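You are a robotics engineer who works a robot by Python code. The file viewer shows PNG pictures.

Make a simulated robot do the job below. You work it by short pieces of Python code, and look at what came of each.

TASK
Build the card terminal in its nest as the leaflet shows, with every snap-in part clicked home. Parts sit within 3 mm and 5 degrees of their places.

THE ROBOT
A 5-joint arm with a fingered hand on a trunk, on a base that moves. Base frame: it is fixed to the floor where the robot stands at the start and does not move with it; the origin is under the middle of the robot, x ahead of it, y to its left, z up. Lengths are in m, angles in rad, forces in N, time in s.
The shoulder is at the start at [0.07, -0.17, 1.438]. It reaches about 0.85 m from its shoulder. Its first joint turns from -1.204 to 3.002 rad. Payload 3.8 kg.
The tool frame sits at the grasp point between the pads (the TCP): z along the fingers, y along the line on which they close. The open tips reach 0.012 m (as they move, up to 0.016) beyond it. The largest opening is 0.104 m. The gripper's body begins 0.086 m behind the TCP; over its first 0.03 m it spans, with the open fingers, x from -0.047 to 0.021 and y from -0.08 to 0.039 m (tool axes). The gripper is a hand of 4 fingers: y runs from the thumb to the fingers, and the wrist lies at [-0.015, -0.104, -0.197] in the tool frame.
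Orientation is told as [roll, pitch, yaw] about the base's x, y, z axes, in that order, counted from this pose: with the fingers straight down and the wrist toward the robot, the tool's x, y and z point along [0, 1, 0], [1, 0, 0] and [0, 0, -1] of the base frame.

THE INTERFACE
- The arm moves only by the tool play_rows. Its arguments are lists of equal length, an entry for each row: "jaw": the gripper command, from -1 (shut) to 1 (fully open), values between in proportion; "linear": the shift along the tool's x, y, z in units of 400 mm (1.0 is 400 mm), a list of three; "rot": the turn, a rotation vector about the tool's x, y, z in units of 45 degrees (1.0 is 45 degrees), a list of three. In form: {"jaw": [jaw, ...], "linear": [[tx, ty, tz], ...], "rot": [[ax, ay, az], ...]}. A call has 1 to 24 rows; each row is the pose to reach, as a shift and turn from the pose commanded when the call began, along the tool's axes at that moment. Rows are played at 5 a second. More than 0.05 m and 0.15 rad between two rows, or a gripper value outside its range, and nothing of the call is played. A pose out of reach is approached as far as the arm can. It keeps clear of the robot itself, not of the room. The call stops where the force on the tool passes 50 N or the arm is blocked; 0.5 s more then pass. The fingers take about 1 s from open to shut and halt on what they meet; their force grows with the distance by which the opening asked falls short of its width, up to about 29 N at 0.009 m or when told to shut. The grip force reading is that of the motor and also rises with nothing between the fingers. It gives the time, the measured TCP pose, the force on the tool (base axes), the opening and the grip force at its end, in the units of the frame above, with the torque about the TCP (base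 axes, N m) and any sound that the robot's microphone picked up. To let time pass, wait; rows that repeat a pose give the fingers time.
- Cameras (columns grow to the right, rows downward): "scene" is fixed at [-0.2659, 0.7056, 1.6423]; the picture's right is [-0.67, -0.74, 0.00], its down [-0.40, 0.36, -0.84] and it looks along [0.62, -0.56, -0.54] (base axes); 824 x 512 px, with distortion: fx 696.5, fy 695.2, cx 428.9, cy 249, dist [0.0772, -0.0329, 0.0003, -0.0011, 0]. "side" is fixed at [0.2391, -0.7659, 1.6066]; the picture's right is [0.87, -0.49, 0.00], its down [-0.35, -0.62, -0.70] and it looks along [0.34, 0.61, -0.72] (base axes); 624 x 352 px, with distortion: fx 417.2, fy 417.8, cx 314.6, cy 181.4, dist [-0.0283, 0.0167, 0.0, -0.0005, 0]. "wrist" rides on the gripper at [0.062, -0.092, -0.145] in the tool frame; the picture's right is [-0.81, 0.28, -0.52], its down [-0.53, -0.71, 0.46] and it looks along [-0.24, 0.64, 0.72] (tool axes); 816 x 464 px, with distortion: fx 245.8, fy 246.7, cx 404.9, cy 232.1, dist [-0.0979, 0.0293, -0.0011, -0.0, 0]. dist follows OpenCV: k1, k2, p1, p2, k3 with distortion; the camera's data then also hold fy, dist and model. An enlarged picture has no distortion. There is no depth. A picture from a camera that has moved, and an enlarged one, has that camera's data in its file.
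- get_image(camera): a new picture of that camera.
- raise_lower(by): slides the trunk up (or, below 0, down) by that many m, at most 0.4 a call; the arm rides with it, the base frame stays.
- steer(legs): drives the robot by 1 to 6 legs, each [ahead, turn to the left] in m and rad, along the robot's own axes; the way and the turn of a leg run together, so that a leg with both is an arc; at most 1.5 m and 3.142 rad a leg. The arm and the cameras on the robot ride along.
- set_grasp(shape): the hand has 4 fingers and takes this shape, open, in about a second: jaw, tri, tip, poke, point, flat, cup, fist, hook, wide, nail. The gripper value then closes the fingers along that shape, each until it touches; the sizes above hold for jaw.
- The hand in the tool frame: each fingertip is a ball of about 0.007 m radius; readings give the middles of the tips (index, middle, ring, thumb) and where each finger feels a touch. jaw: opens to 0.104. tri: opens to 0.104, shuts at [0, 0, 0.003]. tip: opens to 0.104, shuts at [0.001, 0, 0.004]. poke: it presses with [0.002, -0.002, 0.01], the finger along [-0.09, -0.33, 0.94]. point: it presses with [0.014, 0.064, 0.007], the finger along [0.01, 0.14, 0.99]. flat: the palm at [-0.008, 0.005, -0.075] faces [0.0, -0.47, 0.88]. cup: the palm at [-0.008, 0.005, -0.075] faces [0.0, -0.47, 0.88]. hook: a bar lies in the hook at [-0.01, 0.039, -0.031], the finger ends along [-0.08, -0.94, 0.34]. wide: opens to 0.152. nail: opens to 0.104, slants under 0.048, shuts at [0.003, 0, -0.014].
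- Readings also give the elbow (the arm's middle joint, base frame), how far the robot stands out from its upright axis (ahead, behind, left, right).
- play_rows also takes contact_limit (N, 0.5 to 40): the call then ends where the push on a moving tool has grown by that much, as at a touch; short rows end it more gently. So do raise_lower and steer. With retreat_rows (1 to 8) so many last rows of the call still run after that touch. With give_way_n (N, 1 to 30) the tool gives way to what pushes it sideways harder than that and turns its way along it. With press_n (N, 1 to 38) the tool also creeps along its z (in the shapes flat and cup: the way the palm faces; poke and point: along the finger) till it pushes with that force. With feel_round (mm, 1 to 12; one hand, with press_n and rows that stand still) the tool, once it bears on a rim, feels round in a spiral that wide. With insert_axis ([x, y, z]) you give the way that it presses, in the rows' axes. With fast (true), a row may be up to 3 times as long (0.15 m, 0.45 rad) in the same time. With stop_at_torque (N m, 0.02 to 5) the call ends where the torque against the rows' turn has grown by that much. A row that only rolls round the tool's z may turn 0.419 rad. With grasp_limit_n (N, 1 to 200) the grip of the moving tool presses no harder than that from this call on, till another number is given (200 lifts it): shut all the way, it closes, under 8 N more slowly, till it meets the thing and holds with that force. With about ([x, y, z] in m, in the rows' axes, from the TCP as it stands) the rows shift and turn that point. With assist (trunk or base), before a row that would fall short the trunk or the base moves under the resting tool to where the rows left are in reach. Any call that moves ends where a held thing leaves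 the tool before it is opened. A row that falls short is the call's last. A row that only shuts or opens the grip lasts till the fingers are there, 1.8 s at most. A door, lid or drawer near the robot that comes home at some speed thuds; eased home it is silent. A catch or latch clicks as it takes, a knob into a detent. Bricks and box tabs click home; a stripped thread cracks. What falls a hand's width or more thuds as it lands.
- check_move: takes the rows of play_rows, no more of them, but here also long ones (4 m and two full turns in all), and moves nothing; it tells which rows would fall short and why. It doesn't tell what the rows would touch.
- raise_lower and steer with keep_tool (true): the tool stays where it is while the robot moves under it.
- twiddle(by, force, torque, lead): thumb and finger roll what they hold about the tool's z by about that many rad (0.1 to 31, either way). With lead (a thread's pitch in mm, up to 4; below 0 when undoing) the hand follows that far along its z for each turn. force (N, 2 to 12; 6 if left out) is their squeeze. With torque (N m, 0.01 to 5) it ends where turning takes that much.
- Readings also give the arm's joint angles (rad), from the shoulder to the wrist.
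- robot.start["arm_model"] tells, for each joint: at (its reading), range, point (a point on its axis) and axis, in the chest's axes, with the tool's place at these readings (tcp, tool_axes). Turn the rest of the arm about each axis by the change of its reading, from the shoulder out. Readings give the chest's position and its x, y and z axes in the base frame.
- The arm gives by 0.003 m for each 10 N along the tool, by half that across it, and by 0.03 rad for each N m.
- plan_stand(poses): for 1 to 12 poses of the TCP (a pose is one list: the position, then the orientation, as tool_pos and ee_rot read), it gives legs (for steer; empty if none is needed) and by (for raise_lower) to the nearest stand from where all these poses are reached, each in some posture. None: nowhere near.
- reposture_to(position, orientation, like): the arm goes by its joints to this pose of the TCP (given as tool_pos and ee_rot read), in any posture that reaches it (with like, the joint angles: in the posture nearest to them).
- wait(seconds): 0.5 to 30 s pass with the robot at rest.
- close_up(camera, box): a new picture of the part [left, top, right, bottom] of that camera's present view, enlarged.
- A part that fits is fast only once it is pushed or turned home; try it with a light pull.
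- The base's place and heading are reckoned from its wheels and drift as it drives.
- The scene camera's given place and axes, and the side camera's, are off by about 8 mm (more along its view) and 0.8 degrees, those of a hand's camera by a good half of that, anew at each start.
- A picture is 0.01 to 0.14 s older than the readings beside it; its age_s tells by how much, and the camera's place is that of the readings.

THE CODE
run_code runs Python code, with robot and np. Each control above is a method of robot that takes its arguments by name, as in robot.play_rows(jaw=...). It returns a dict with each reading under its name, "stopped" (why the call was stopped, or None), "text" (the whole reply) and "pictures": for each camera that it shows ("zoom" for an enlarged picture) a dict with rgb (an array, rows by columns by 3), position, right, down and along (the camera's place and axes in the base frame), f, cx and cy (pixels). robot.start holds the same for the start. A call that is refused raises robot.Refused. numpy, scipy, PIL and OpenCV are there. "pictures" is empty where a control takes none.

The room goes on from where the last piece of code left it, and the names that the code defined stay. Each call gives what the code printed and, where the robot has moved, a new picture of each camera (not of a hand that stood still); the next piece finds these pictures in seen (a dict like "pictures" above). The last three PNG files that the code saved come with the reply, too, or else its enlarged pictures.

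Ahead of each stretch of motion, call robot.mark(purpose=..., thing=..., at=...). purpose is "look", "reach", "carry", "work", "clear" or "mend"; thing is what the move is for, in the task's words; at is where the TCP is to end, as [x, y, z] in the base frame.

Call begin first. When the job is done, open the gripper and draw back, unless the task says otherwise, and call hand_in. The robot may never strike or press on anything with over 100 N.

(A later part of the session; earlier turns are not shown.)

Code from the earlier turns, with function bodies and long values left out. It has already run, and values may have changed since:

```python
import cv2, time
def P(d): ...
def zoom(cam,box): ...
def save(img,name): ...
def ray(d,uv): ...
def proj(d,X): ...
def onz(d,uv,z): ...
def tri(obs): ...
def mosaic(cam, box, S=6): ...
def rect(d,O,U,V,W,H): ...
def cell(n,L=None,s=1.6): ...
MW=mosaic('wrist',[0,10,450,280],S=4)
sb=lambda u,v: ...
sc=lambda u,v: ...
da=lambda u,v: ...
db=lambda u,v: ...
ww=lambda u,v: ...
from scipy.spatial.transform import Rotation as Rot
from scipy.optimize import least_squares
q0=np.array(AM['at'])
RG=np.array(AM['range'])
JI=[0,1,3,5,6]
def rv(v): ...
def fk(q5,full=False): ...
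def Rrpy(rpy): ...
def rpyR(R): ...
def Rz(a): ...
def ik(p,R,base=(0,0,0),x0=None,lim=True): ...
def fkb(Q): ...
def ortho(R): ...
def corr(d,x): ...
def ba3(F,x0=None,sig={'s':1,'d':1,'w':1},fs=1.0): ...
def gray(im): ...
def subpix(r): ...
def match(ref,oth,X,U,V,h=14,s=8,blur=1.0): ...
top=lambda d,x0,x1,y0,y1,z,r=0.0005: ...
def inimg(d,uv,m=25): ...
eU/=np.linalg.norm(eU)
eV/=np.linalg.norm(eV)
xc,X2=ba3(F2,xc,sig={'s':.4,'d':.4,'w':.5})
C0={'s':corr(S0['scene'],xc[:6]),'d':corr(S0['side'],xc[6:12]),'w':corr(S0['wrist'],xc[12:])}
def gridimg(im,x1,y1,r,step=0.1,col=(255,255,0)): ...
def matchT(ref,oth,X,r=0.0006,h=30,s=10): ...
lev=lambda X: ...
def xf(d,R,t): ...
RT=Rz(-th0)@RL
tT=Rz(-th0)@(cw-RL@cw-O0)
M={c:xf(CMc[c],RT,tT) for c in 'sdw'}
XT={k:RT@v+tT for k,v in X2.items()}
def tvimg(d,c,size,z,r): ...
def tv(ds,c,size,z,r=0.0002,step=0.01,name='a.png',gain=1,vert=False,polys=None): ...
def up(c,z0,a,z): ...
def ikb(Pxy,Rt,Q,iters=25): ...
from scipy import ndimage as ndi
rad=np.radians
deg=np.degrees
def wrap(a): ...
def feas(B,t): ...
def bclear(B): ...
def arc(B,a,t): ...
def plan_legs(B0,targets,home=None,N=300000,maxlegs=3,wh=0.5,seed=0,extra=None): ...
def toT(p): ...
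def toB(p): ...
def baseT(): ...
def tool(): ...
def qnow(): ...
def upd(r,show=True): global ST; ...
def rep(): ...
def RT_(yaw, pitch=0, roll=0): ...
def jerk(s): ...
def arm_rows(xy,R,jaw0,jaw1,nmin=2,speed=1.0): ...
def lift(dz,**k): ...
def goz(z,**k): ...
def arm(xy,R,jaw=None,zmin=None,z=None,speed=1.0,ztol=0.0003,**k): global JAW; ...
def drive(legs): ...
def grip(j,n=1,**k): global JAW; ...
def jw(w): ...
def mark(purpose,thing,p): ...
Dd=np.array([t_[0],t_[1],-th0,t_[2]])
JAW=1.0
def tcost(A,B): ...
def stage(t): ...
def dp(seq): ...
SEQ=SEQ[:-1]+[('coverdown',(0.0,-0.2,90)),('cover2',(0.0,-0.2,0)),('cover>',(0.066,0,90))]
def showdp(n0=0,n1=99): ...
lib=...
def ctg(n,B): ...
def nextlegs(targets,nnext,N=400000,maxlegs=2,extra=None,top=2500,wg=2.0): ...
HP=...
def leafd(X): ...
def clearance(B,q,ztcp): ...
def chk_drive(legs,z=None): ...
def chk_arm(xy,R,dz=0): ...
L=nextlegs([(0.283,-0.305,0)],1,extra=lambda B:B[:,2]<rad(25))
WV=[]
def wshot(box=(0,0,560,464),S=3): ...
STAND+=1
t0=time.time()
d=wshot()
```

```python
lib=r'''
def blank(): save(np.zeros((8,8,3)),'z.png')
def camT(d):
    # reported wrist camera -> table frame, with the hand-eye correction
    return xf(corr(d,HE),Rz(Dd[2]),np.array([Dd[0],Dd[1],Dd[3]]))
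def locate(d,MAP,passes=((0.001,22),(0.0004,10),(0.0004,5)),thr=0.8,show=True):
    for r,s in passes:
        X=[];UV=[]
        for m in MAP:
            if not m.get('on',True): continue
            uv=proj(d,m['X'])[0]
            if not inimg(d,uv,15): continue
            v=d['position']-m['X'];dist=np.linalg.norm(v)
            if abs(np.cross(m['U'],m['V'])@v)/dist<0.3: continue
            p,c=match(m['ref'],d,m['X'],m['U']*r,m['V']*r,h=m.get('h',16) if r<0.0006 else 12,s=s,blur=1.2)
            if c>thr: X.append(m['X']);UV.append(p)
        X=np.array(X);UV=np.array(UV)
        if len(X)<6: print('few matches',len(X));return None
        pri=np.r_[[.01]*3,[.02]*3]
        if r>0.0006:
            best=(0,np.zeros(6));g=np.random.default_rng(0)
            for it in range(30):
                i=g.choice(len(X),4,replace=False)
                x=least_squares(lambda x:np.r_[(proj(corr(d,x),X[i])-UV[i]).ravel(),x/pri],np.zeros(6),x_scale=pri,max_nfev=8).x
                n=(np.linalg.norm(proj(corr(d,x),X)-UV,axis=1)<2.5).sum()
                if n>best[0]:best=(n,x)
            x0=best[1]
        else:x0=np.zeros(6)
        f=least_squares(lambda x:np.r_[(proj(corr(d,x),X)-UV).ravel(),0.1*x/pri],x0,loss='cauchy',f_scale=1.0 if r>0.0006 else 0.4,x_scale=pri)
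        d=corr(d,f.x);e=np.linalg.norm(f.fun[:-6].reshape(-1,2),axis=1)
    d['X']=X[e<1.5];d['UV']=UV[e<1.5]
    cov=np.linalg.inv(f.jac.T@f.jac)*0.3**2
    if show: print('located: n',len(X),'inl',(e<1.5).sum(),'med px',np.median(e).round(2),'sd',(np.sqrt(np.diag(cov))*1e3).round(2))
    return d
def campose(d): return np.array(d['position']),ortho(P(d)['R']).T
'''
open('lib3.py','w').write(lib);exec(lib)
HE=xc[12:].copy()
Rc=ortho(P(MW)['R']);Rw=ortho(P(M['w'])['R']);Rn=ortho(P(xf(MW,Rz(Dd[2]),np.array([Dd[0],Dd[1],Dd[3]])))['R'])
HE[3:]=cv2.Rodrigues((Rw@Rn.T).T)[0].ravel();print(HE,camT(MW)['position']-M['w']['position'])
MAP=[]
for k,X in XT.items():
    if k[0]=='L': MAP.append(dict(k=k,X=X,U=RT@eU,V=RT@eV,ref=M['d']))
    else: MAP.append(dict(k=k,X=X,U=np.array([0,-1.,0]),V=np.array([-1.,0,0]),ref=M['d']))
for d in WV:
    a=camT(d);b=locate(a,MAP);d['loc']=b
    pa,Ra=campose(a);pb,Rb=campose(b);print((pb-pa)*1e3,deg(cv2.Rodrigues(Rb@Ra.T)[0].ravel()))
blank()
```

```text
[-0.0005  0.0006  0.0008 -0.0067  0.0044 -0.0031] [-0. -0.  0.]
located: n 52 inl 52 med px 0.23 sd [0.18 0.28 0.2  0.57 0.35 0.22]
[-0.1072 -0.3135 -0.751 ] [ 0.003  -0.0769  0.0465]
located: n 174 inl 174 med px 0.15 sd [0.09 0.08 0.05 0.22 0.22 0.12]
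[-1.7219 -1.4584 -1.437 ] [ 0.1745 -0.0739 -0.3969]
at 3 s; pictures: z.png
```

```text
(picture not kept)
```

```python
lib=r'''
def rel_rows(d,dr,jaw0,jaw1,nmin=2,speed=1.0):
    # d: xy shift, dr: turn, both in the table frame
    q=QC;p0,R0_=fk(q);Rb=Rz(-baseT()[2]);d=Rb@np.r_[d[0],d[1],0];dr=Rb@np.array(dr)
    for n in range(nmin,60):
        if n<max(np.linalg.norm(d)/0.045,np.linalg.norm(dr)/0.14)/speed: continue
        s=jerk(np.arange(1,n+1)/n) if n>2 else np.arange(1,n+1)/n
        Ps=[p0];Rs_=[R0_];Q=q[None];Qq=[q]
        for a in s:
            Q,e,sv_,z,el,_=ikb((p0+a*d)[None,:2],(rv(a*dr)@R0_)[None],Q,12)
            if e[0]>1e-4 or np.any(Q[0]<RG[JI,0]+0.003) or np.any(Q[0]>RG[JI,1]-0.003): raise Exception('IK path fails at %.2f q=%s e=%g'%(a,Q[0],e[0]))
            pp,RR=fk(Q[0]);Ps.append(pp);Rs_.append(RR);Qq.append(Q[0])
        Ps=np.array(Ps)
        if np.linalg.norm(np.diff(Ps,axis=0),axis=1).max()<0.047*speed and np.diff(np.r_[0,s]).max()*np.linalg.norm(dr)<0.146*speed: break
    rows=dict(jaw=[float(jaw0+(jaw1-jaw0)*a) for a in s],linear=[(R0_.T@(p-p0)/0.4).tolist() for p in Ps[1:]],rot=[(cv2.Rodrigues(R0_.T@r_)[0].ravel()/(np.pi/4)).tolist() for r_ in Rs_[1:]])
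    return rows,Ps[:,2]-p0[2],np.array(Qq)
def arm_rows(xy,R,jaw0,jaw1,nmin=2,speed=1.0):
    pt,Rt=tool();rows,dz,Qq=rel_rows(np.array(xy)-pt[:2],cv2.Rodrigues(R@Rt.T)[0].ravel(),jaw0,jaw1,nmin,speed)
    return rows,pt[2]+dz,Qq
def play(rows,Qq,**k):
    global QC,JAW
    r=upd(robot.play_rows(**rows,**k),False);JAW=rows['jaw'][-1];dq=qnow()-Qq[-1]
    QC=Qq[-1].copy()
    if np.abs(dq).max()>0.008: print('dq',dq)
    if r['stopped'] is not None: QC=qnow()
    return r
def arm(xy,R,jaw=None,zmin=None,z=None,speed=1.0,ztol=0.001,**k):
    jaw=JAW if jaw is None else jaw
    rows,zs,Qq=arm_rows(xy,R,JAW,jaw,speed=speed)
    pre=0
    if zmin is not None and zs[1:].min()<zmin-ztol: pre=zmin-zs[1:].min()
    if z is not None and zs[-1]+pre<z-ztol: pre=z-zs[-1]
    c=min(clearance(baseT(),q,z_+pre) for q,z_ in zip(Qq,zs))
    if c<0.005 and not k.pop('force',False): raise Exception('clearance %.3f'%c)
    if zmin is None and z is None and zs.min()<0.06: raise Exception('path dips to %.3f'%zs.min())
    if pre>0: upd(robot.raise_lower(by=float(pre)),False)
    r=play(rows,Qq,**k)
    if z is not None and r['stopped'] is None and abs(tool()[0][2]-z)>ztol: goz(z)
    else: rep()
def nudge(d,dr=(0,0,0),jaw=None,**k):
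    # small exact move: d in mm, dr in degrees (table frame)
    d=np.array(d,float)/1e3;jaw=JAW if jaw is None else jaw
    rows,dz,Qq=rel_rows(d,rad(np.array(dr,float)),JAW,jaw);rest=d[2]-dz[-1]
    if rest>0.0001: upd(robot.raise_lower(by=float(rest)),False)
    play(rows,Qq)
    if rest<-0.0001: upd(robot.raise_lower(by=float(rest),**k),False)
    rep()
def setD(b,d):
    # put the drift so that the reported camera d falls on the located one b
    global Dd
    pa,Ra=campose(camT(d));pb,Rb=campose(b);w=cv2.Rodrigues(Rb@Ra.T)[0].ravel();pt=tool()[0]
    pt2=pb+Rb@Ra.T@(pt-pa)
    print('tcp moved by',((pt2-pt)*1e3).round(2),'turn',deg(w).round(2))
    Dd[2]+=w[2];Dd[[0,1,3]]+=pt2-tool()[0]
'''
open('lib4.py','w').write(lib);exec(lib)
QC=q0[JI].copy()
setD(WV[1]['loc'],WV[1]);print(baseT())
rows,zs,Qq=arm_rows([0.283,-0.305],RT_(0),1,1);print(zs,Qq[-1],[round(clearance(baseT(),q,z),3) for q,z in zip(Qq,zs)])
arm([0.283,-0.305],RT_(0),force=False) if False else None
blank()
```

```text
tcp moved by [-1.74 -1.77 -1.39] turn [ 0.17 -0.07 -0.4 ]
[-0.3533  0.2032  0.3218]
[0.2007 0.1982 0.1923 0.1862 0.1828 0.1841 0.1913 0.2044 0.2227 0.2448 0.2675 0.2859 0.2934] [-1.0123  1.888   0.9952  0.3748  2.1524] [np.float64(0.101), np.float64(0.096), np.float64(0.084), np.float64(0.069), np.float64(0.064), np.float64(0.078), np.float64(0.106), np.float64(0.1), np.float64(0.077), np.float64(0.057), np.float64(0.041), np.float64(0.03), np.float64(0.027)]
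at 3 s; pictures: z.png
```

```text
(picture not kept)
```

```python
arm([0.283,-0.305],RT_(0),z=0.075)
d=wshot();a=camT(d);b=locate(a,MAP);d['loc']=b
pa,Ra=campose(a);pb,Rb=campose(b);print((pb-pa)*1e3,deg(cv2.Rodrigues(Rb@Ra.T)[0].ravel()))
print(QC,qnow(),ST['chest position'],ST['trunk travel left (down, up)'])
save(cv2.resize(d['rgb'],None,fx=0.6,fy=0.6,interpolation=cv2.INTER_AREA),'a.png')
```

```text
dq [-0.0057  0.004  -0.0052  0.0122  0.0046]
t=8.9 tcp [ 282.1 -304.6   75.7] rpy [ 0.   -0.17 -0.13] F [0.2, -0.2, -0.5] w 0.1036 gf 0.0 stop None {}
few matches 0
Traceback (most recent call last):
  File "code32", line 3, in <module>
    pa,Ra=campose(a);pb,Rb=campose(b);print((pb-pa)*1e3,deg(cv2.Rodrigues(Rb@Ra.T)[0].ravel()))
                           ~~~~~~~^^^
TypeError: 'NoneType' object is not subscriptable
at 9 s; pictures: scene, wrist, side, 102_zoom.png, 103_zoom.png, 104_zoom.png
```

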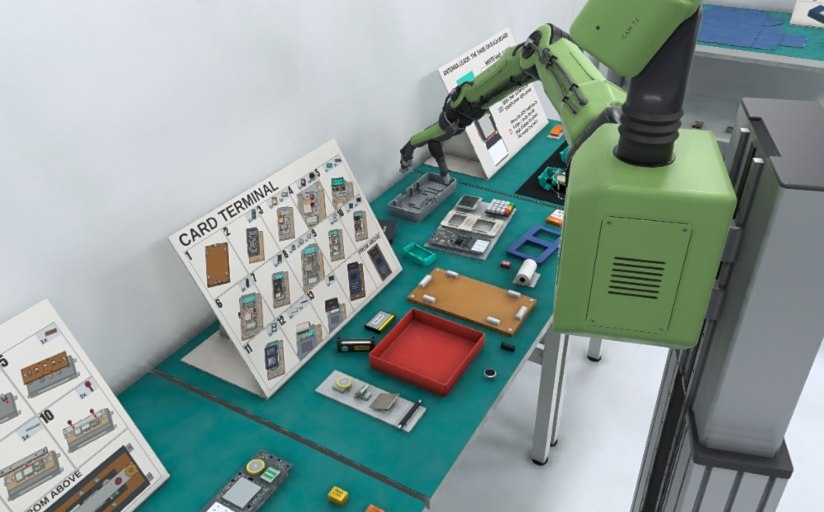

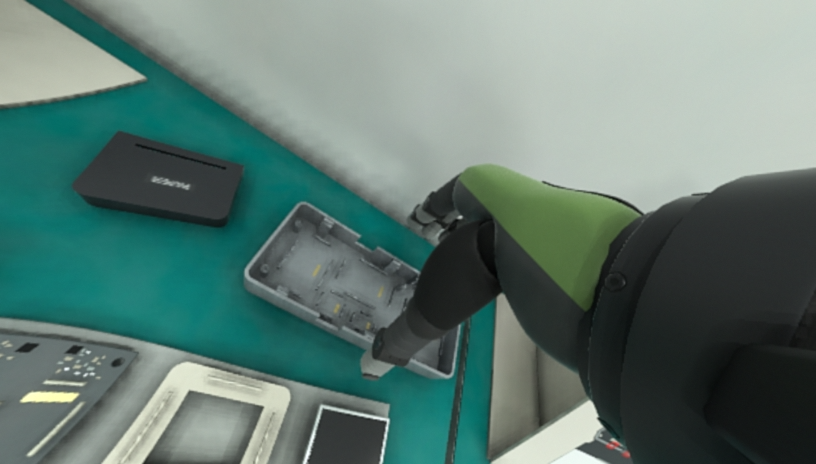

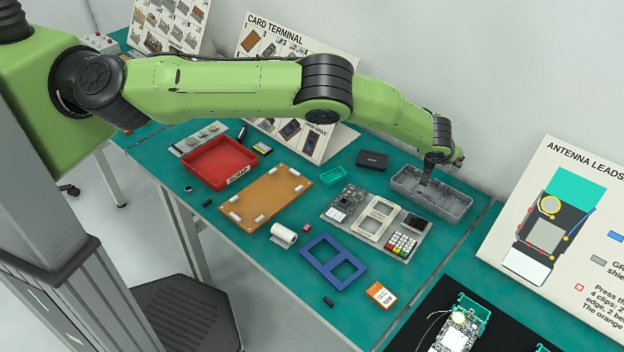

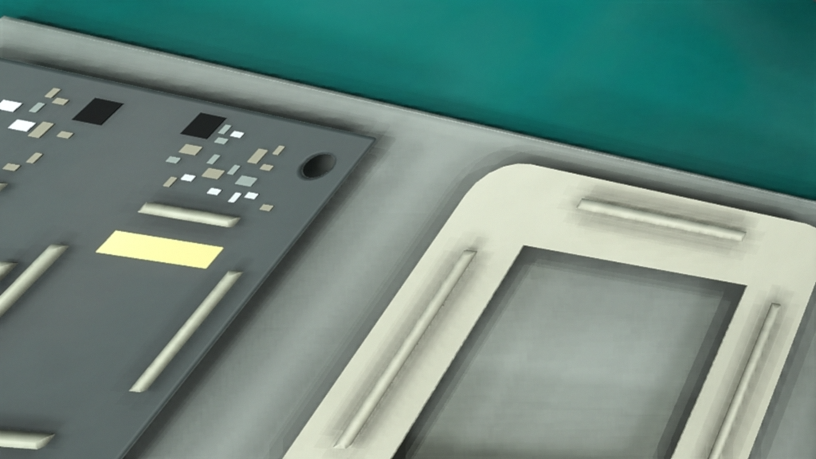

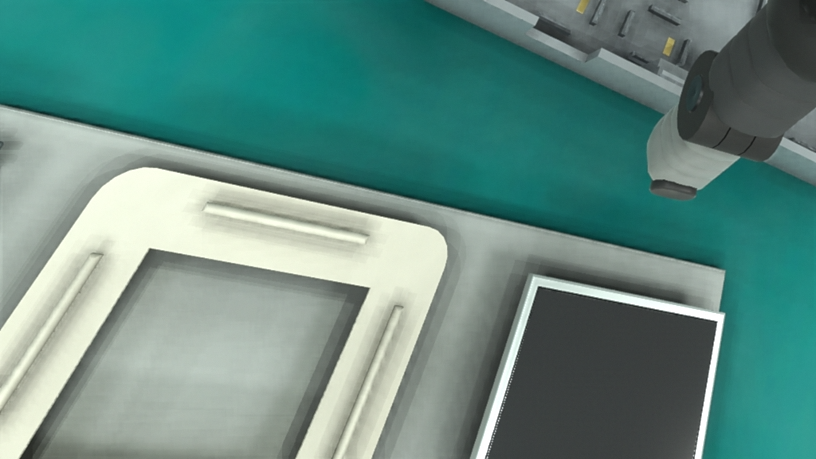

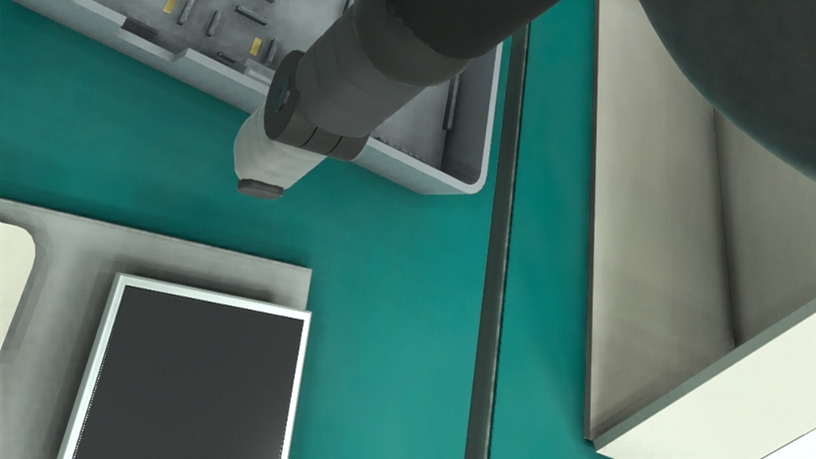

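```python
lib=r'''
class Body:
    # all in mm, in the part's frame
    def __init__(s,name): s.name=name;s.S=[];s.B=[];s.pose=np.eye(4)
    def seg(s,a,b): s.S.append((np.array(a,float),np.array(b,float)));return s
    def rect(s,x0,x1,y0,y1,z,c=0,sides='xXyY'):
        if 'x' in sides:s.seg((x0,y0+c,z),(x0,y1-c,z))
        if 'X' in sides:s.seg((x1,y0+c,z),(x1,y1-c,z))
        if 'y' in sides:s.seg((x0+c,y0,z),(x1-c,y0,z))
        if 'Y' in sides:s.seg((x0+c,y1,z),(x1-c,y1,z))
        return s
    def occ(s,x0,x1,y0,y1,z0,z1): s.B.append((min(x0,x1),min(y0,y1),z0,max(x0,x1),max(y0,y1),z1));return s
    def box(s,x0,x1,y0,y1,z0,z1,c=0.5,bottom=True,vert=True,top=True):
        if top:s.rect(x0,x1,y0,y1,z1,c)
        if bottom:s.rect(x0,x1,y0,y1,z0,c)
        if vert:
            for x in(x0,x1):
                for y in(y0,y1):s.seg((x,y,z0+.5),(x,y,z1-.5))
        return s.occ(x0,x1,y0,y1,z0,z1)
    def circ(s,x,y,r,z,n=16):
        for a in np.arange(n)*2*np.pi/n:
            c=np.array([x+r*np.cos(a),y+r*np.sin(a),z]);t=np.array([-np.sin(a),np.cos(a),0])*min(0.4,r*.2);s.seg(c-t,c+t)
        return s
    def samples(s,counts=None,ds=1.5):
        counts=counts or [int(np.clip(round(np.linalg.norm(b-a)/ds),1,40)) for a,b in s.S]
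        X=np.concatenate([a+(b-a)*((np.arange(n)+.5)/n)[:,None] for (a,b),n in zip(s.S,counts)])
        Tn=np.concatenate([np.tile((b-a)/np.linalg.norm(b-a),(n,1)) for (a,b),n in zip(s.S,counts)])
        return X,Tn,counts
def pose(x,y,z,yaw=0,pitch=0,roll=0):
    A=np.eye(4);A[:3,:3]=Rot.from_euler('xyz',[roll,pitch,yaw],degrees=True).as_matrix();A[:3,3]=x,y,z;return A
def pv(A): return np.r_[A[:3,3],Rot.from_matrix(A[:3,:3]).as_euler('xyz',degrees=True)[::-1]].round(2)
def dpose(A,x):
    B=A.copy();B[:3,3]+=x[:3];B[:3,:3]=rv(rad(x[3:6]))@A[:3,:3];return B
def tr(A,X): return X@A[:3,:3].T+A[:3,3]
def hidden(X,cam,bodies,sh_=0.25):
    h=np.zeros(len(X),bool)
    for b in bodies:
        if not b.B: continue
        Ai=np.linalg.inv(b.pose);Xl=tr(Ai,X);D=tr(Ai,cam[None])-Xl;D=np.where(np.abs(D)<1e-9,1e-9,D);Bx=np.array(b.B)
        t0=(Bx[None,:,:3]+sh_-Xl[:,None])/D[:,None];t1=(Bx[None,:,3:]-sh_-Xl[:,None])/D[:,None]
        a=np.minimum(t0,t1).max(2);c=np.maximum(t0,t1).min(2);h|=((c>a)&(c>0)&(a<1)).any(1)
    return h
def handcaps():
    p,R=tool();f=np.array(ST['fingertips'])*1e3;A=np.eye(4);A[:3,:3]=R;A[:3,3]=p*1e3
    C=[(f[3],(2,f[3][1]*.45-27,-48),9.5),((2,f[3][1]*.45-27,-48),(0,-35,-105),14)]
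    for i in range(3):
        k=(f[i][0],f[i][1]*.55+24,-38);C+=[(f[i],k,9),(k,(f[i][0],25,-85),11)]
    C+=[((-12,18,-92),(-14,-50,-140),33),((-14,-50,-140),(-15,-104,-197),42),((-15,-104,-197),(-15,-200,-330),48)]
    return [(tr(A,np.array([a],float))[0],tr(A,np.array([b],float))[0],r) for a,b,r in C]
def caphid(X,cam,C):
    h=np.zeros(len(X),bool);D=cam-X;L=np.linalg.norm(D,axis=1);D=D/L[:,None]
    for a,b,r in C:
        for t in np.linspace(0,1,max(2,int(np.linalg.norm(b-a)/r*2))):
            c=a+(b-a)*t;s=np.clip(((c-X)*D).sum(1),0,L);h|=(np.linalg.norm(X+D*s[:,None]-c,axis=1)<r)&(s<L-12)
    return h
def fimg(d):
    if '_f' not in d: d['_f']=cv2.GaussianBlur((255*(d['rgb']/255.)**0.7).astype(np.float32),(0,0),0.7)
    return d['_f']
def profiles(d,X,Tn,rng):
    uv=proj(d,X/1e3);t=proj(d,(X+0.1*Tn)/1e3)-uv;tl=np.linalg.norm(t,axis=1);t/=np.maximum(tl,1e-9)[:,None];n=np.c_[-t[:,1],t[:,0]]
    S=np.arange(-rng-1,rng+1.01,0.5);acc=0
    for k in(-2,-1,0,1,2):
        Pn=(uv[:,None]+S[None,:,None]*n[:,None]+k*t[:,None]).astype(np.float32)
        acc=acc+cv2.remap(fimg(d),Pn[...,0],Pn[...,1],cv2.INTER_LINEAR)
    g=np.linalg.norm(acc[:,4:]-acc[:,:-4],axis=2)/10
    return uv,n,S[2:-2],g
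def efit(fn,x0,sig,others=(),rngs=(2.0,1.0,0.6,0.5),search=True,show=True,prior=0.3):
    # fn(x) -> (bodies, views); sig: how far each parameter may be off; ranges in mm
    x=np.array(x0,float);sig=np.array(sig,float);x00=x.copy();bs,vs=fn(x);cn=[b.samples()[2] for b in bs];cache={}
    def geo(x):
        bs,vs=fn(x);o=[]
        for i,(b,c) in enumerate(zip(bs,cn)):
            if cache.get(i,(None,))[0] is not b: cache[i]=(b,b.samples(c))
            o.append(cache[i][1])
        return np.concatenate([tr(b.pose,s[0]) for b,s in zip(bs,o)]),np.concatenate([s[1]@b.pose[:3,:3].T for b,s in zip(bs,o)]),bs,vs
    for it,rg in enumerate(rngs):
        X,Tn,bs,vs=geo(x);Ms=[]
        for d in vs:
            cam=np.array(d['position'])*1e3;uv=proj(d,X/1e3);H,W=d['rgb'].shape[:2]
            ok=(uv[:,0]>12)&(uv[:,0]<W-12)&(uv[:,1]>12)&(uv[:,1]<H-12)&~hidden(X,cam,list(bs)+list(others))
            if 'caps' in d: ok&=~caphid(X,cam,d['caps'])
            i=np.where(ok)[0]
            if len(i)==0: Ms.append(None);continue
            sc=d['f']/np.median((X[i]-cam)@np.array(d['along']))
            Ms.append((i,sc)+profiles(d,X[i],Tn[i],max(2.0,round(rg*sc))))
        def shifts(x):
            X,Tn,bs,vs=geo(x);return [None if m is None else ((proj(d,X[m[0]]/1e3)-m[2])*m[3]).sum(1) for d,m in zip(vs,Ms)]
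        Js=[shifts(x+np.eye(len(x))[k]*sig[k]*0.01) for k in range(len(x))]
        Js=[None if m is None else np.stack([Js[k][j] for k in range(len(x))],1)*100 for j,m in enumerate(Ms)]
        z=np.zeros(len(x))
        if it==0 and search:
            g=np.random.default_rng(0)
            def score(Z,bl):
                s=-0.002*(Z**2).sum(1)*sum(len(m[0]) for m in Ms if m is not None)
                for m,J in zip(Ms,Js):
                    if m is None: continue
                    G=ndi.gaussian_filter1d(np.tanh(m[5]/8),bl*m[1]*2+.01,axis=1);G=G-G.mean(1,keepdims=True);k=np.round((Z@J.T-m[4][0])*2).astype(int)
                    s=s+np.where((k>=0)&(k<G.shape[1]),G[np.arange(len(J))[None],np.clip(k,0,G.shape[1]-1)],0).sum(1)
                return s
            Z=g.normal(0,0.7,(3000,len(x)));Z[0]=0
            for bl,sd in((.35,.25),(.3,.15),(.2,.08),(.1,.04),(.1,.02)):
                e=Z[np.argsort(-score(Z,bl))[:30]];Z=np.repeat(e,50,0)+g.normal(0,sd,(1500,len(x)));Z[::50]=e
            x=x+Z[score(Z,.1).argmax()]*sig;continue
        A=[];bb=[];Wt=[];info=[]
        for m,J in zip(Ms,Js):
            if m is None: info.append(None);continue
            i,sc,uv,n,S,G=m;pk=np.zeros_like(G);pk[:,1:-1]=G[:,1:-1]*((G[:,1:-1]>=G[:,2:])&(G[:,1:-1]>G[:,:-2]))
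            k=(np.sqrt(pk)*np.exp(-0.5*(S/(0.7*S[-1]))**2)).argmax(1);r=np.arange(len(k));good=pk[r,k]>2.0;k=np.clip(k,1,len(S)-2)
            a,b,c=G[r,k-1],G[r,k],G[r,k+1];s=S[k]+0.25*(a-c)/np.minimum(a-2*b+c,-1e-6)
            A.append(J[good]/sc);bb.append(s[good]/sc);Wt.append(np.tanh(b[good]/8)*min(1,sc/3.5));info.append((len(i),good.sum()))
        cnt=[len(b) for b in bb];A=np.concatenate(A);bb=np.concatenate(bb);Wt=np.concatenate(Wt)
        for k in range(25):
            e=bb-A@z;w=Wt/(1+(e/max(0.12,rg*0.2))**2)**1.5/0.12**2
            Hs=A.T@(A*w[:,None])+np.eye(len(x))*prior*10;z=np.linalg.solve(Hs,A.T@(w*bb)-prior*10*(x-x00)/sig)
        x=x+z*sig
    e=bb-A@z;sd=np.sqrt(np.diag(np.linalg.inv(Hs)))*sig*3
    if show: print('fit',[(i,'inl %d'%(np.abs(ee)<0.25).sum(),'%.2f'%np.median(np.abs(ee))) for i,ee in zip([(int(a),int(b)) for a,b in filter(None,info)],np.split(e,np.cumsum(cnt)[:-1])) if len(ee)],'sd',sd.round(2))
    fn(x);return x
def fitpose(b,views,sig=(1.5,1.5,1,1,1,2),others=(),**k):
    A=b.pose.copy()
    def fn(x): b.pose=dpose(A,x);return [b],views
    efit(fn,np.zeros(6),sig,others,**k);print(b.name,pv(b.pose));return b.pose
def movecam(d,x,c):
    R=rv(rad(x[3:6]));return xf(d,R,c-R@c+x[:3]/1e3)
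def fitcam(d,bodies,sig=(2,2,1.5,.3,.3,.6),others=(),**k):
    c=tool()[0];fimg(d)
    x=efit(lambda x:(bodies,[movecam(d,x,c)]),np.zeros(6),sig,others,**k);print('cam moved',x.round(2));return movecam(d,x,c)
def over(views,bodies,c,half,size=500,others=(),gain=1.3,name='a.png',draw=True):
    ims=[]
    for d in views:
        cam=np.array(d['position']);v=np.array(c)/1e3-cam;L=np.linalg.norm(v);v/=L;r=np.cross(v,[0,0,1]);r/=np.linalg.norm(r);dn=np.cross(v,r);px=2*half/1e3/size
        im=rect(d,np.array(c)/1e3-(r+dn)*px*size/2,r*px,dn*px,size,size);im=(255*(im/255.)**(1/gain)).astype(np.uint8)
        vd=dict(position=cam,right=r,down=dn,along=v,f=L/px,cx=size/2,cy=size/2)
        for b in (bodies if draw else []):
            X=tr(b.pose,b.samples(ds=1.0)[0]);X=X[~hidden(X,cam*1e3,list(bodies)+list(others))]
            for p in proj(vd,X/1e3):
                if 0<=p[0]<size-1 and 0<=p[1]<size-1: im[int(round(p[1])),int(round(p[0]))]=(255,0,255) if b is bodies[0] else (255,255,0)
        ims.append(im)
    im=np.hstack(ims)
    if name: save(im,name)
    return im
def fixed(c,X,half=0.05,S=6):
    # fresh enlarged view of a fixed camera round X (m)
    cam={'s':'scene','d':'side'}[c];W,H={'s':(824,512),'d':(624,352)}[c];d0=CF[c];uv=proj(d0,X)[0];r=d0['f']*half/np.linalg.norm(np.array(X)-d0['position'])
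    rx=max(r,W/S/2-0.6);ry=max(r,H/S/2-0.6)
    d=mosaic(cam,[max(0,uv[0]-rx),max(0,uv[1]-ry),min(W,uv[0]+rx),min(H,uv[1]+ry)],S)
    for k in('position','right','down','along'): d[k]=d0[k]
    d['caps']=handcaps();return d
'''
open('lib5.py','w').write(lib);exec(lib);blank()
CF={c:xf(C0[c],RT,tT) for c in 'sd'}
def mktray(L=98.85,W=42.25,t=2.6,H=25.9,zf=2.75):
    b=Body('tray')
    for a,w in((L,W),(L-t,W-t)):
        b.rect(-a,a,-w,w,H,7,'xX')
        for s in(1,-1): b.seg((-a+7,s*w,H),(-35,s*w,H));b.seg((-13.8,s*w,H),(a-7,s*w,H));b.seg((-33.5,s*w,14),(-15,s*w,14))
    b.rect(-L,L,-W,W,0,7)
    for x,y in((-52.3,0.1),(12.35,13.1),(53.6,.1),(87,.1)): b.rect(x-1.2,x+1.2,y-6,y+6,zf,0.3)
    for s in(1,-1):
        b.occ(-L+3,-34.4,s*W,s*(W-t),0,H);b.occ(-14.4,L-3,s*W,s*(W-t),0,H);b.occ(-35,-14,s*W,s*(W-t),0,14);b.occ(s*L,s*(L-t),-W+3,W-3,0,H)
        for x in(9.3,-75): b.occ(x-5,x+5,s*35,s*40,0,22.7)
    b.occ(-L+2,L-2,-W+2,W-2,0,zf);return b
tray=mktray();tray.pose=pose(283.3,-305.45,0,-90)
def fn(x):
    b=mktray(*x[3:]);b.pose=pose(x[0],x[1],0,x[2]);return [b],[M['s'],M['d']]
x=efit(fn,[283.3,-305.45,-90,98.85,42.25,2.6,25.9,2.75],[.5]*8,search=False,rngs=(.8,.6,.5));print(x)
tray=fn(x)[0][0]
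a=camT(WV[2]);a['caps']=handcaps();b=fitcam(a,[tray],rngs=(5,1.5,.8,.5));WV[2]['loc']=b
over([b,M['d']],[tray],tray.pose[:3,3]+[0,20,10],90,700)
```

```text
fit [((664, 663), 'inl 650', '0.06'), ((668, 666), 'inl 589', '0.06')] sd [0.04 0.03 0.03 0.04 0.03 0.04 0.04 0.08]
[ 283.4529 -305.9635  -89.8374   98.3428   42.1421    2.6325   25.832     2.512 ]
fit [((453, 424), 'inl 403', '0.03')] sd [0.09 0.16 0.12 0.12 0.11 0.05]
cam moved [ 0.09 -1.35  0.1   0.01 -0.24 -0.1 ]
at 9 s; pictures: z.png, a.png
```

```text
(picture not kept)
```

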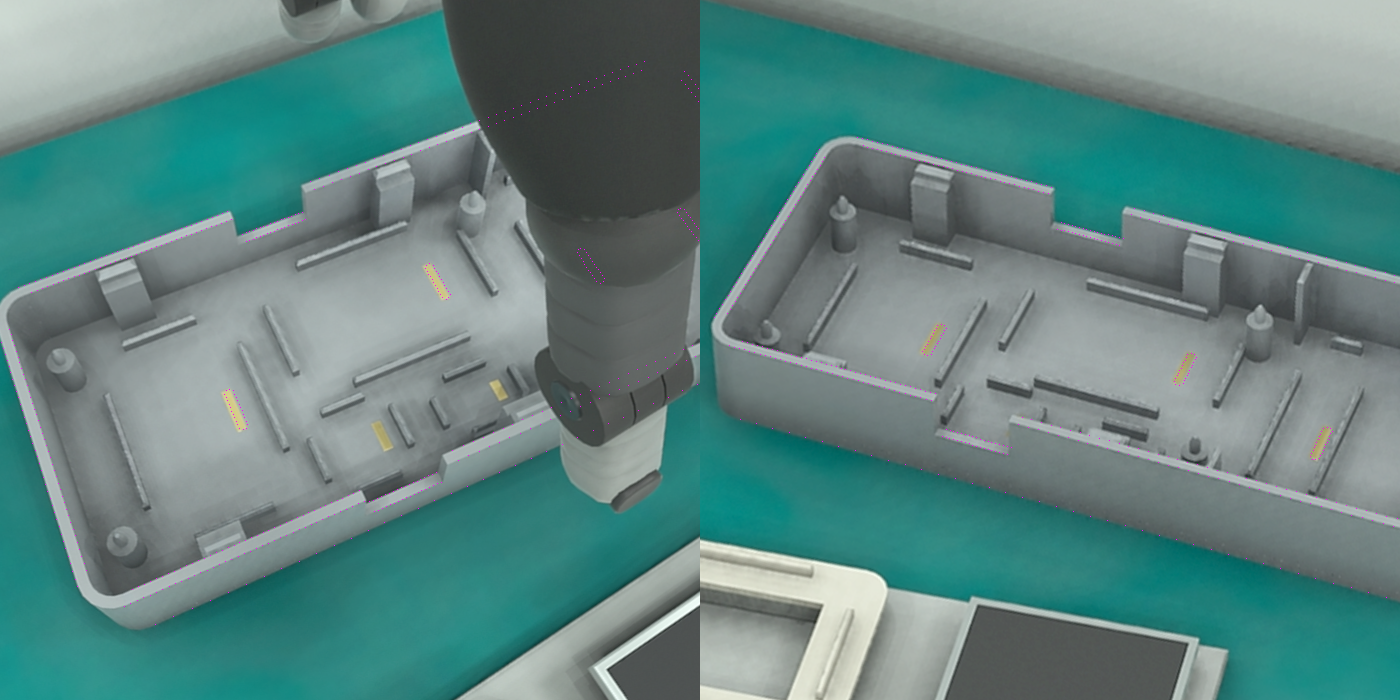

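```python
blank();SC=1/1.0035
for c in 'sdw': M[c]['position']=M[c]['position']*SC
for c in 'sd': CF[c]['position']=CF[c]['position']*SC
for m in MAP: m['X']=m['X']*SC
for d in WV: d['loc']['position']=d['loc']['position']*SC
def mktray(L=98,W=42,t=2.6,H=25.8,zf=2.5,g=(-52.6,11.8,52.9,86.2,13.0)):
    b=Body('tray')
    for a,w in((L,W),(L-t,W-t)):
        b.rect(-a,a,-w,w,H,7,'xX')
        for s in(1,-1): b.seg((-a+7,s*w,H),(-35.5,s*w,H));b.seg((-14,s*w,H),(a-7,s*w,H));b.seg((-34,s*w,14),(-15.5,s*w,14))
    b.rect(-L,L,-W,W,0,7)
    for x,y in((g[0],0),(g[1],g[4]),(g[2],0),(g[3],0)): b.rect(x-1.2,x+1.2,y-6,y+6,zf+.1,0.3)
    for s in(1,-1):
        b.occ(-L+3,-34.8,s*W,s*(W-t),0,H);b.occ(-14.8,L-3,s*W,s*(W-t),0,H);b.occ(-35,-14,s*W,s*(W-t),0,14);b.occ(s*L,s*(L-t),-W+3,W-3,0,H)
        for x in(8.8,-75.3): b.occ(x-5,x+5,s*35,s*40,0,22.6)
    b.occ(-L+2,L-2,-W+2,W-2,0,zf);return b
def fn(x):
    b=mktray(*x[4:9],g=x[9:]);b.pose=pose(x[0],x[1],x[3],x[2]);return [b],[M['s'],M['d'],WV[2]['loc']]
x=efit(fn,[282.45,-304.9,-89.84,0,98,42,2.6,25.8,2.5,-52.6,11.8,52.9,86.2,13],[.5]*14,search=False,rngs=(.8,.6,.5));print(x)
tray=fn(x)[0][0];TRAYP=x.copy()
b=fitcam(WV[2]['loc'],[tray],rngs=(.8,.5),search=False);WV[2]['loc']=b;setD(b,WV[2]);rep()
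def tips():
    p,R=tool();return (p+np.array(ST['fingertips'])@R.T)*1e3
def overtips(views,c,half,size=450,name='a.png',gain=1.6,bodies=()):
    ims=[]
    for d in views:
        im=over([d],list(bodies),c,half,size,name=None,gain=gain).copy()
        cam=np.array(d['position']);v=np.array(c)/1e3-cam;L=np.linalg.norm(v);v/=L;r=np.cross(v,[0,0,1]);r/=np.linalg.norm(r);dn=np.cross(v,r);px=2*half/1e3/size
        vd=dict(position=cam,right=r,down=dn,along=v,f=L/px,cx=size/2,cy=size/2)
        for t in tips():
            p=proj(vd,t/1e3)[0];rr=0.007*L/px/np.linalg.norm(t/1e3-cam)
            for a in np.arange(0,6.28,0.2):
                q=p+rr*np.array([np.cos(a),np.sin(a)])
                if 0<=q[0]<size-1 and 0<=q[1]<size-1: im[int(round(q[1])),int(round(q[0]))]=(255,0,0)
        ims.append(im)
    im=np.hstack(ims)
    if name:save(im,name)
    return im
tp=tips();vs=[fixed('s',tool()[0],0.08),fixed('d',tool()[0],0.08),b]
save(np.vstack([overtips(vs,tp[1]+[0,0,8],35,450,None),overtips(vs,tp[3]+[0,0,8],35,450,None)]),'a.png')
```

```text
fit [((660, 659), 'inl 659', '0.05'), ((664, 664), 'inl 659', '0.04'), ((456, 437), 'inl 437', '0.03')] sd [0.03 0.02 0.02 0.05 0.03 0.02 0.03 0.05 0.09 0.09 0.09 0.12 0.11 0.27]
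[ 282.5009 -304.8975  -89.8396   -0.2729   97.9842   41.9883    2.5991   25.9884    2.9027  -52.7376   11.8065   53.1521   86.1398   13.019 ]
fit [((456, 437), 'inl 437', '0.03')] sd [0.08 0.16 0.11 0.12 0.1  0.05]
cam moved [ 0.05 -0.09  0.03  0.06  0.06  0.01]
tcp moved by [-0.52 -0.59 -0.64] turn [ 0.07 -0.18 -0.09]
t=8.9 tcp [ 281.5 -305.2   75.1] rpy [ 0.   -0.17 -0.21] F [0.2, -0.2, -0.5] w 0.1036 gf 0.0 stop None {}
at 9 s; pictures: z.png, a.png
```

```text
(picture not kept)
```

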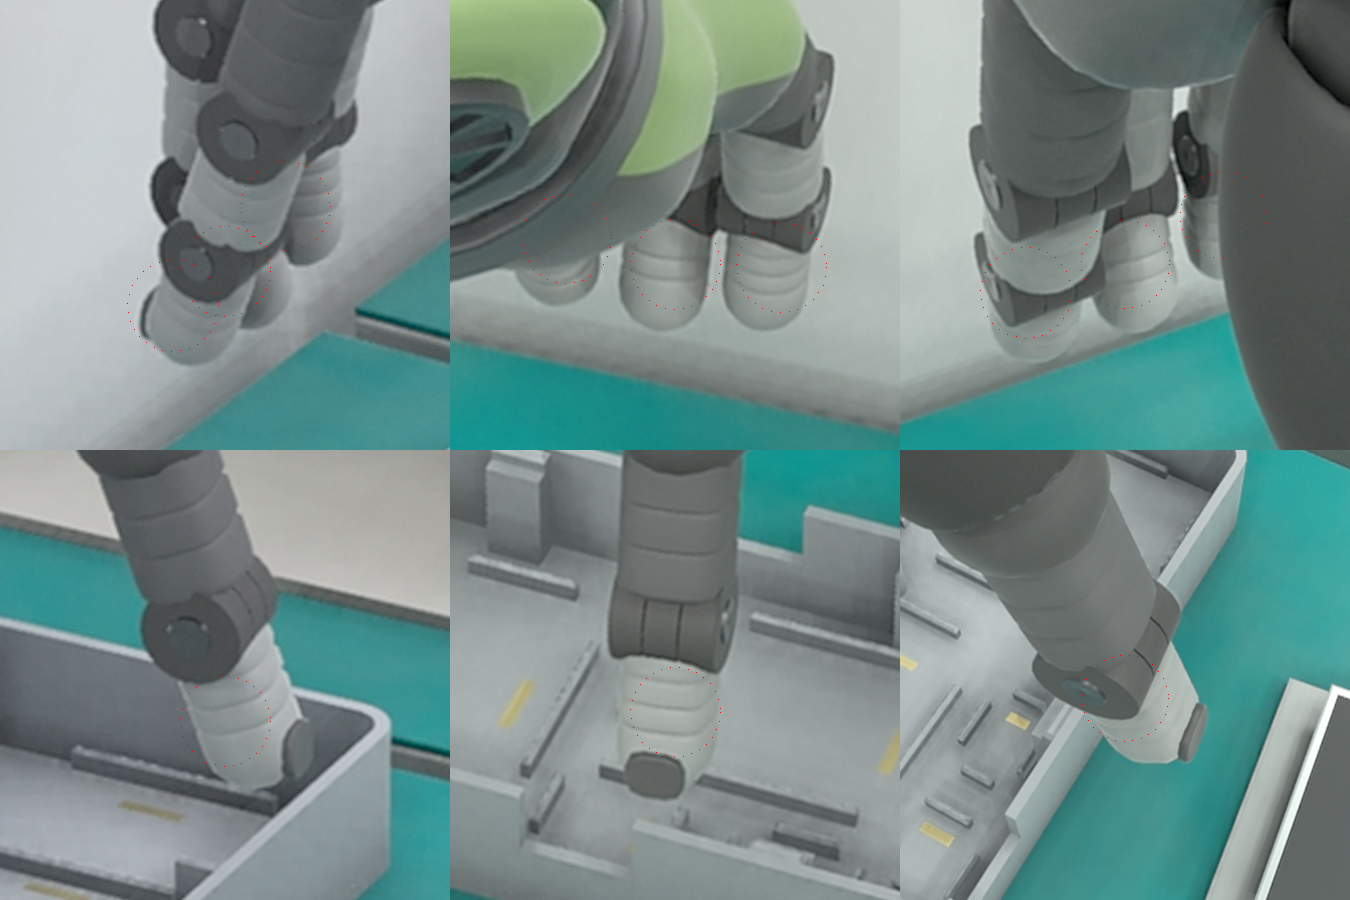

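```python
blank()
def toolplane(d,x,yr,zr,r=0.15,gain=1.5):
    # view d drawn on the tool plane at x (mm); y to the left, z downward
    p,R=tool();im=rect(d,p+R@np.array([x,yr[1],zr[0]])/1e3,-R[:,1]*r/1e3,R[:,2]*r/1e3,int((yr[1]-yr[0])/r),int((zr[1]-zr[0])/r));im=(255*(im/255.)**(1/gain)).astype(np.uint8)
    for z in np.arange(np.ceil(zr[0]/10)*10,zr[1],10):
        cv2.putText(im,'%d'%z,(2,int((z-zr[0])/r)+4),0,0.4,(255,255,0),1)
        for y in np.arange(np.ceil(yr[0]/10)*10,yr[1]+1,10): cv2.drawMarker(im,(int(round((yr[1]-y)/r)),int(round((z-zr[0])/r))),(255,255,0),cv2.MARKER_CROSS,5,1)
    for y in np.arange(np.ceil(yr[0]/10)*10,yr[1]+1,10): cv2.putText(im,'%d'%y,(int((yr[1]-y)/r)-8,12),0,0.4,(255,255,0),1)
    for f in np.array(ST['fingertips'])[[0,3]]*1e3: cv2.drawMarker(im,(int(round((yr[1]-f[1])/r)),int(round((f[2]-zr[0])/r))),(255,0,0),cv2.MARKER_CROSS,9,1)
    return im
def vcam(d,c,half,size):
    cam=np.array(d['position']);v=np.array(c)/1e3-cam;L=np.linalg.norm(v);v/=L;r=np.cross(v,[0,0,1]);r/=np.linalg.norm(r);dn=np.cross(v,r);px=2*half/1e3/size
    return dict(position=cam,right=r,down=dn,along=v,f=L/px,cx=size/2,cy=size/2)
def intool(X): p,R=tool();return ((X-p)@R*1e3).round(1)
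VT=[vcam(d,tp[3]+[0,0,8],35,450) for d in vs];VF=[vcam(d,tp[1]+[0,0,8],35,450) for d in vs]
for k,o in [('thumb nail',[(VT[0],(299,297)),(VT[1],(205,325)),(VT[2],(294,282))]),('thumb joint',[(VT[0],(187,186)),(VT[2],(185,241))]),('thumb ball',[(VT[0],(257,297)),(VT[1],(218,290)),(VT[2],(255,268))]),
 ('idx j2',[(VF[0],(193,264)),(VF[2],(93,288))]),('idx j1',[(VF[0],(238,141)),(VF[2],(93,187))]),('idx ball',[(VF[0],(190,318)),(VF[1],(108,262)),(VF[2],(137,318))]),('mid ball',[(VF[1],(213,287)),(VF[2],(238,291))]),('ring ball',[(VF[1],(315,287)),(VF[0],(310,233))])]:
    X,e=tri(o);print(k,intool(X),np.round(np.array(e)*1e3,1))
print(ST['fingertips'])
save(toolplane(vs[0],3,(-85,85),(-45,25),0.14),'a.png')
```

```text
thumb nail [ -0.8 -70.9   3.2] [0.1 0.2 0.2]
thumb joint [ 10.6 -57.7 -18.1] [0.2 0.2]
thumb ball [  0.1 -63.8   3.7] [0.8 1.  0.4]
idx j2 [ 14.8  48.6 -10.1] [0.6 0.6]
idx j1 [ 16.6  39.8 -34.4] [0.2 0.2]
idx ball [ 6.3 54.3  4.2] [0.6 0.2 0.5]
mid ball [-10.8  54.    5.2] [0.3 0.3]
ring ball [-27.2  54.3   2.1] [1.1 1.1]
[[0.0063, 0.058, 0.0025], [-0.0112, 0.0593, 0.0043], [-0.0286, 0.059, 0.0001], [0.0005, -0.0587, 0.001]]
at 9 s; pictures: z.png, a.png
```

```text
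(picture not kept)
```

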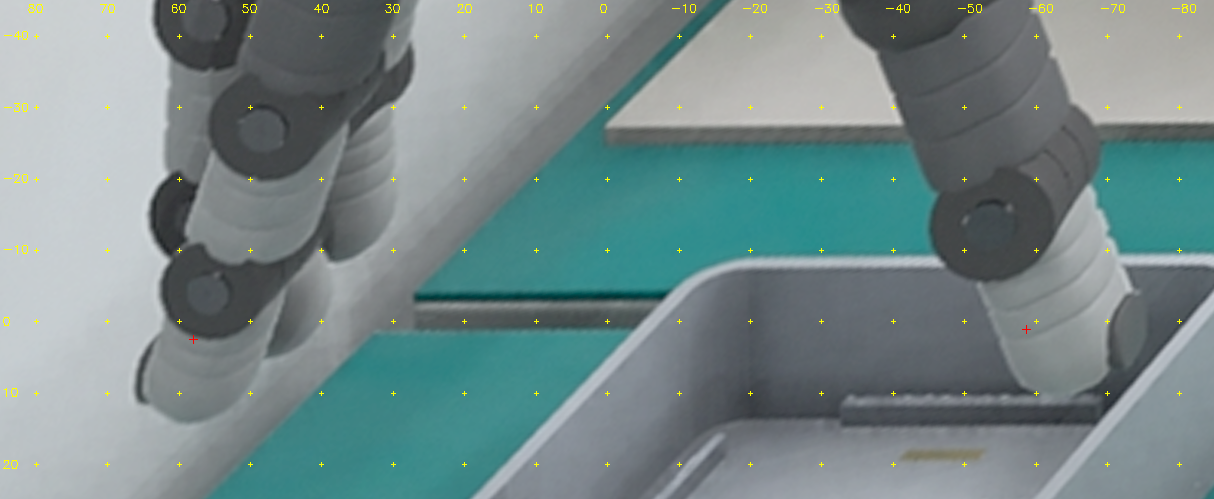

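```python
blank()
p,R=tool();Rcam=ortho(P(camT(WV[2]))['R']);HE[:3]+=Rcam@R@np.array([-0.2,4.9,-1.7])/1e3;print(HE)
setD(WV[2]['loc'],WV[2]);rep()
def shape(s):
    global JAW
    upd(robot.set_grasp(shape=s));JAW=1.0;print(ST['fingertips'])
shape('tri')
arm([0.2825,-0.3049],RT_(0.16),z=0.045)
d=wshot((200,100,480,400));a=camT(d);a['caps']=handcaps();b=fitcam(a,[tray],rngs=(3,1,.6,.5));d['loc']=b;setD(b,d);rep()
vs=[fixed('s',tool()[0],0.075),b]
save(np.hstack([toolplane(vs[0],3,(-85,85),(-60,40),0.2),overtips([b],tool()[0]*1e3,70,500,None)]),'a.png')
```

```text
[ 0.0019 -0.0036  0.0027 -0.0067  0.0044 -0.0031]
tcp moved by [-4.88  0.22 -1.75] turn [ 0.07 -0.18 -0.  ]
t=8.9 tcp [ 276.7 -305.    73.3] rpy [ 0.   -0.17 -0.21] F [0.2, -0.2, -0.5] w 0.1036 gf 0.0 stop None {}
t=9.8 tcp [ 277.1 -305.3   73.3] rpy [ 0.   -0.06 -0.21] F [0.2, 0.3, 0.5] w 0.1021 gf 0.0 stop None {}
[[0.0083, 0.0584, 0.0025], [-0.0092, 0.0585, 0.0033], [-0.0247, -0.0069, -0.048], [0.0005, -0.0587, 0.001]]
t=12.2 tcp [ 282.3 -304.1   45.1] rpy [-0.06  0.    0.25] F [0.4, -0.6, 0.7] w 0.1021 gf 0.1 stop None {}
fit [((446, 418), 'inl 418', '0.03')] sd [0.04 0.09 0.09 0.11 0.1  0.05]
cam moved [ 0.6   0.39  0.01  0.04 -0.1   0.04]
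tcp moved by [0.6  0.39 0.01] turn [ 0.04 -0.1   0.04]
t=12.2 tcp [ 282.9 -303.7   45.1] rpy [-0.06  0.    0.29] F [0.4, -0.6, 0.7] w 0.1021 gf 0.1 stop None {}
at 12 s; pictures: scene, wrist, side, z.png, a.png
```

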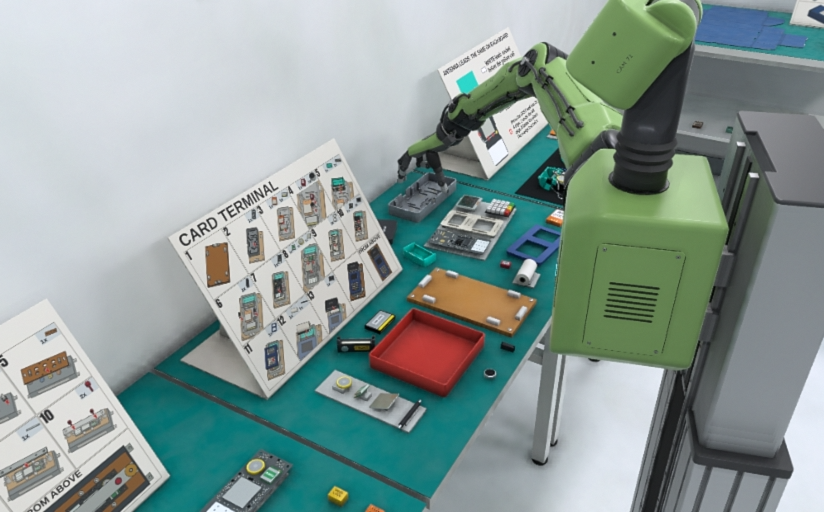

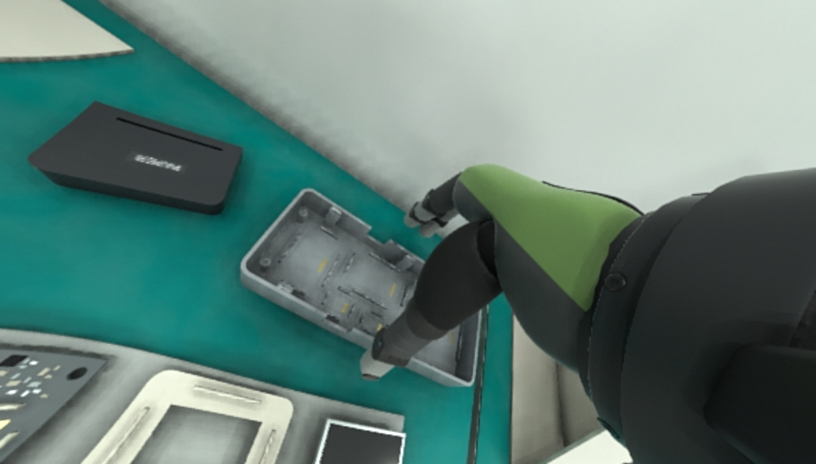

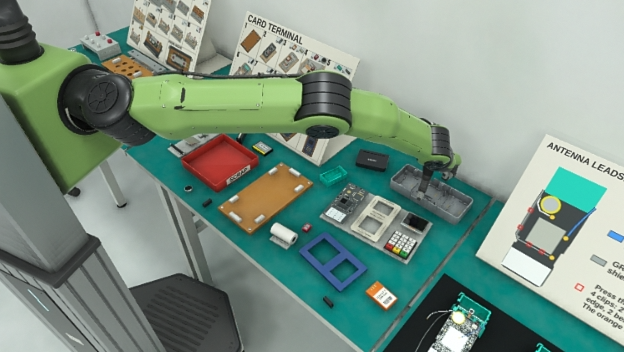

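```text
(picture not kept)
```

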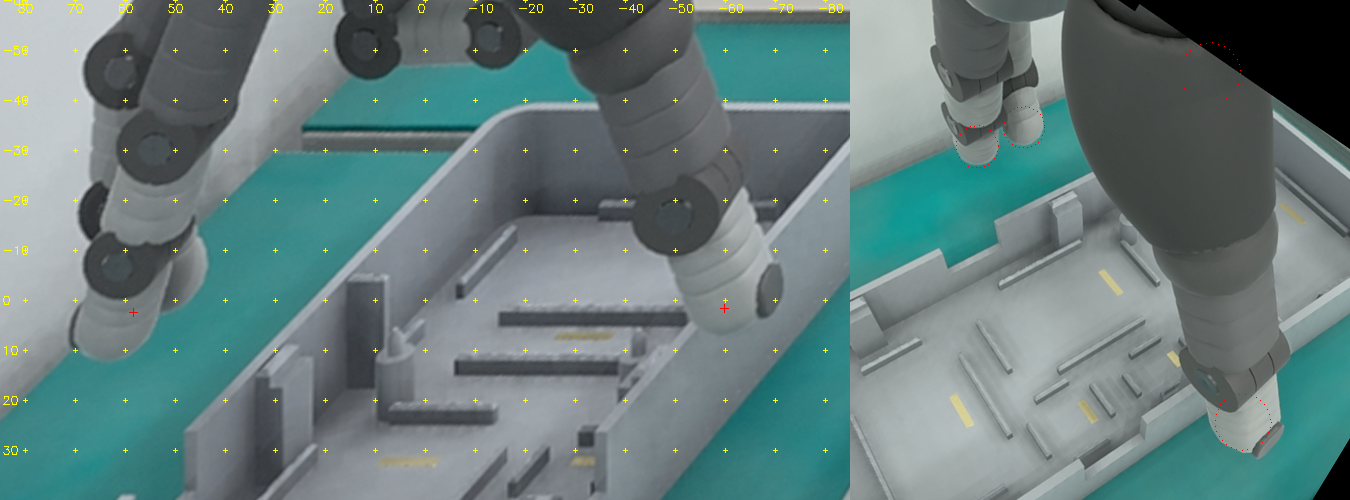

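```python
blank()
nudge([-0.4,-2.0,-22.0],[0,0,-0.1],jaw=0.9)
grip(-1,1,grasp_limit_n=12);print(ST['fingertips'],ST['text'][-300:])
d=wshot((200,100,480,400));a=camT(d);a['caps']=handcaps()
vs=[fixed('s',tool()[0],0.1),fixed('d',tool()[0],0.1)]
fitpose(tray,vs);b=fitcam(a,[tray],rngs=(3,1,.6,.5));d['loc']=b;setD(b,d);rep()
def toolA():
    p,R=tool();A=np.eye(4);A[:3,:3]=R;A[:3,3]=p*1e3;return A
print(pv(np.linalg.inv(toolA())@tray.pose))
save(np.hstack([overtips([vs[0],b],tool()[0]*1e3,70,500,None)]),'a.png')
```

```text
dq [ 0.0023 -0.0005  0.0092 -0.0096 -0.0012]
t=13.8 tcp [ 281.5 -305.7   24.4] rpy [-0.23 -0.11  0.23] F [0.2, -0.4, 0.8] w 0.095 gf 0.1 stop None {}
t=14.8 tcp [ 281.4 -305.5   23.5] rpy [-0.23 -0.11  0.23] F [-0.3, -0.4, 0.1] w 0.0811 gf 12.0 stop None {'touch': [[0.0092, 0.0402, 0.0048], [-0.0096, 0.0421, 0.0048], None, [-0.0006, -0.0414, 0.002]], "joints allow a turn about the tool's z of": [0.0, 0.0]}
[[0.0092, 0.0469, 0.0046], [-0.0085, 0.0472, 0.0042], [-0.0255, -0.0071, -0.057], [0.0, -0.0481, 0.0037]] w a turn about the tool's z of: [0.0, 0.0]
trunk travel left (down, up): [-0.614, 0.326]
robot x, y, heading: [0.0878, 0.0006, 0.66]
stands out: [0.518, 0.272, 0.309, 0.735]
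chest position: [0.0886, -0.0025, 1.1629]
chest axes: [[0.7917, 0.611, 0.0], [-0.611, 0.7917, 0.0003], [0.0002, -0.0003, 1.0]]
fit [((532, 511), 'inl 507', '0.05'), ((527, 523), 'inl 512', '0.07')] sd [0.06 0.03 0.05 0.03 0.05 0.04]
tray [ 281.5  -305.04   -0.17  -89.84   -0.04    0.03]
fit [((396, 383), 'inl 382', '0.03')] sd [0.06 0.06 0.15 0.14 0.1  0.06]
cam moved [-0.31 -0.61  0.6  -0.01 -0.16 -0.11]
tcp moved by [-0.31 -0.61  0.6 ] turn [-0.01 -0.16 -0.11]
t=14.8 tcp [ 281.1 -306.1   24.1] rpy [-0.23 -0.11  0.12] F [-0.3, -0.4, 0.1] w 0.0811 gf 12.0 stop None {'touch': [[0.0092, 0.0402, 0.0048], [-0.0096, 0.0421, 0.0048], None, [-0.0006, -0.0414, 0.002]], "joints allow a turn about the tool's z of": [0.0, 0.0]}
[  1.12   0.33  24.29 179.96  -0.19 179.91]
at 15 s; pictures: scene, wrist, side, z.png, a.png
```

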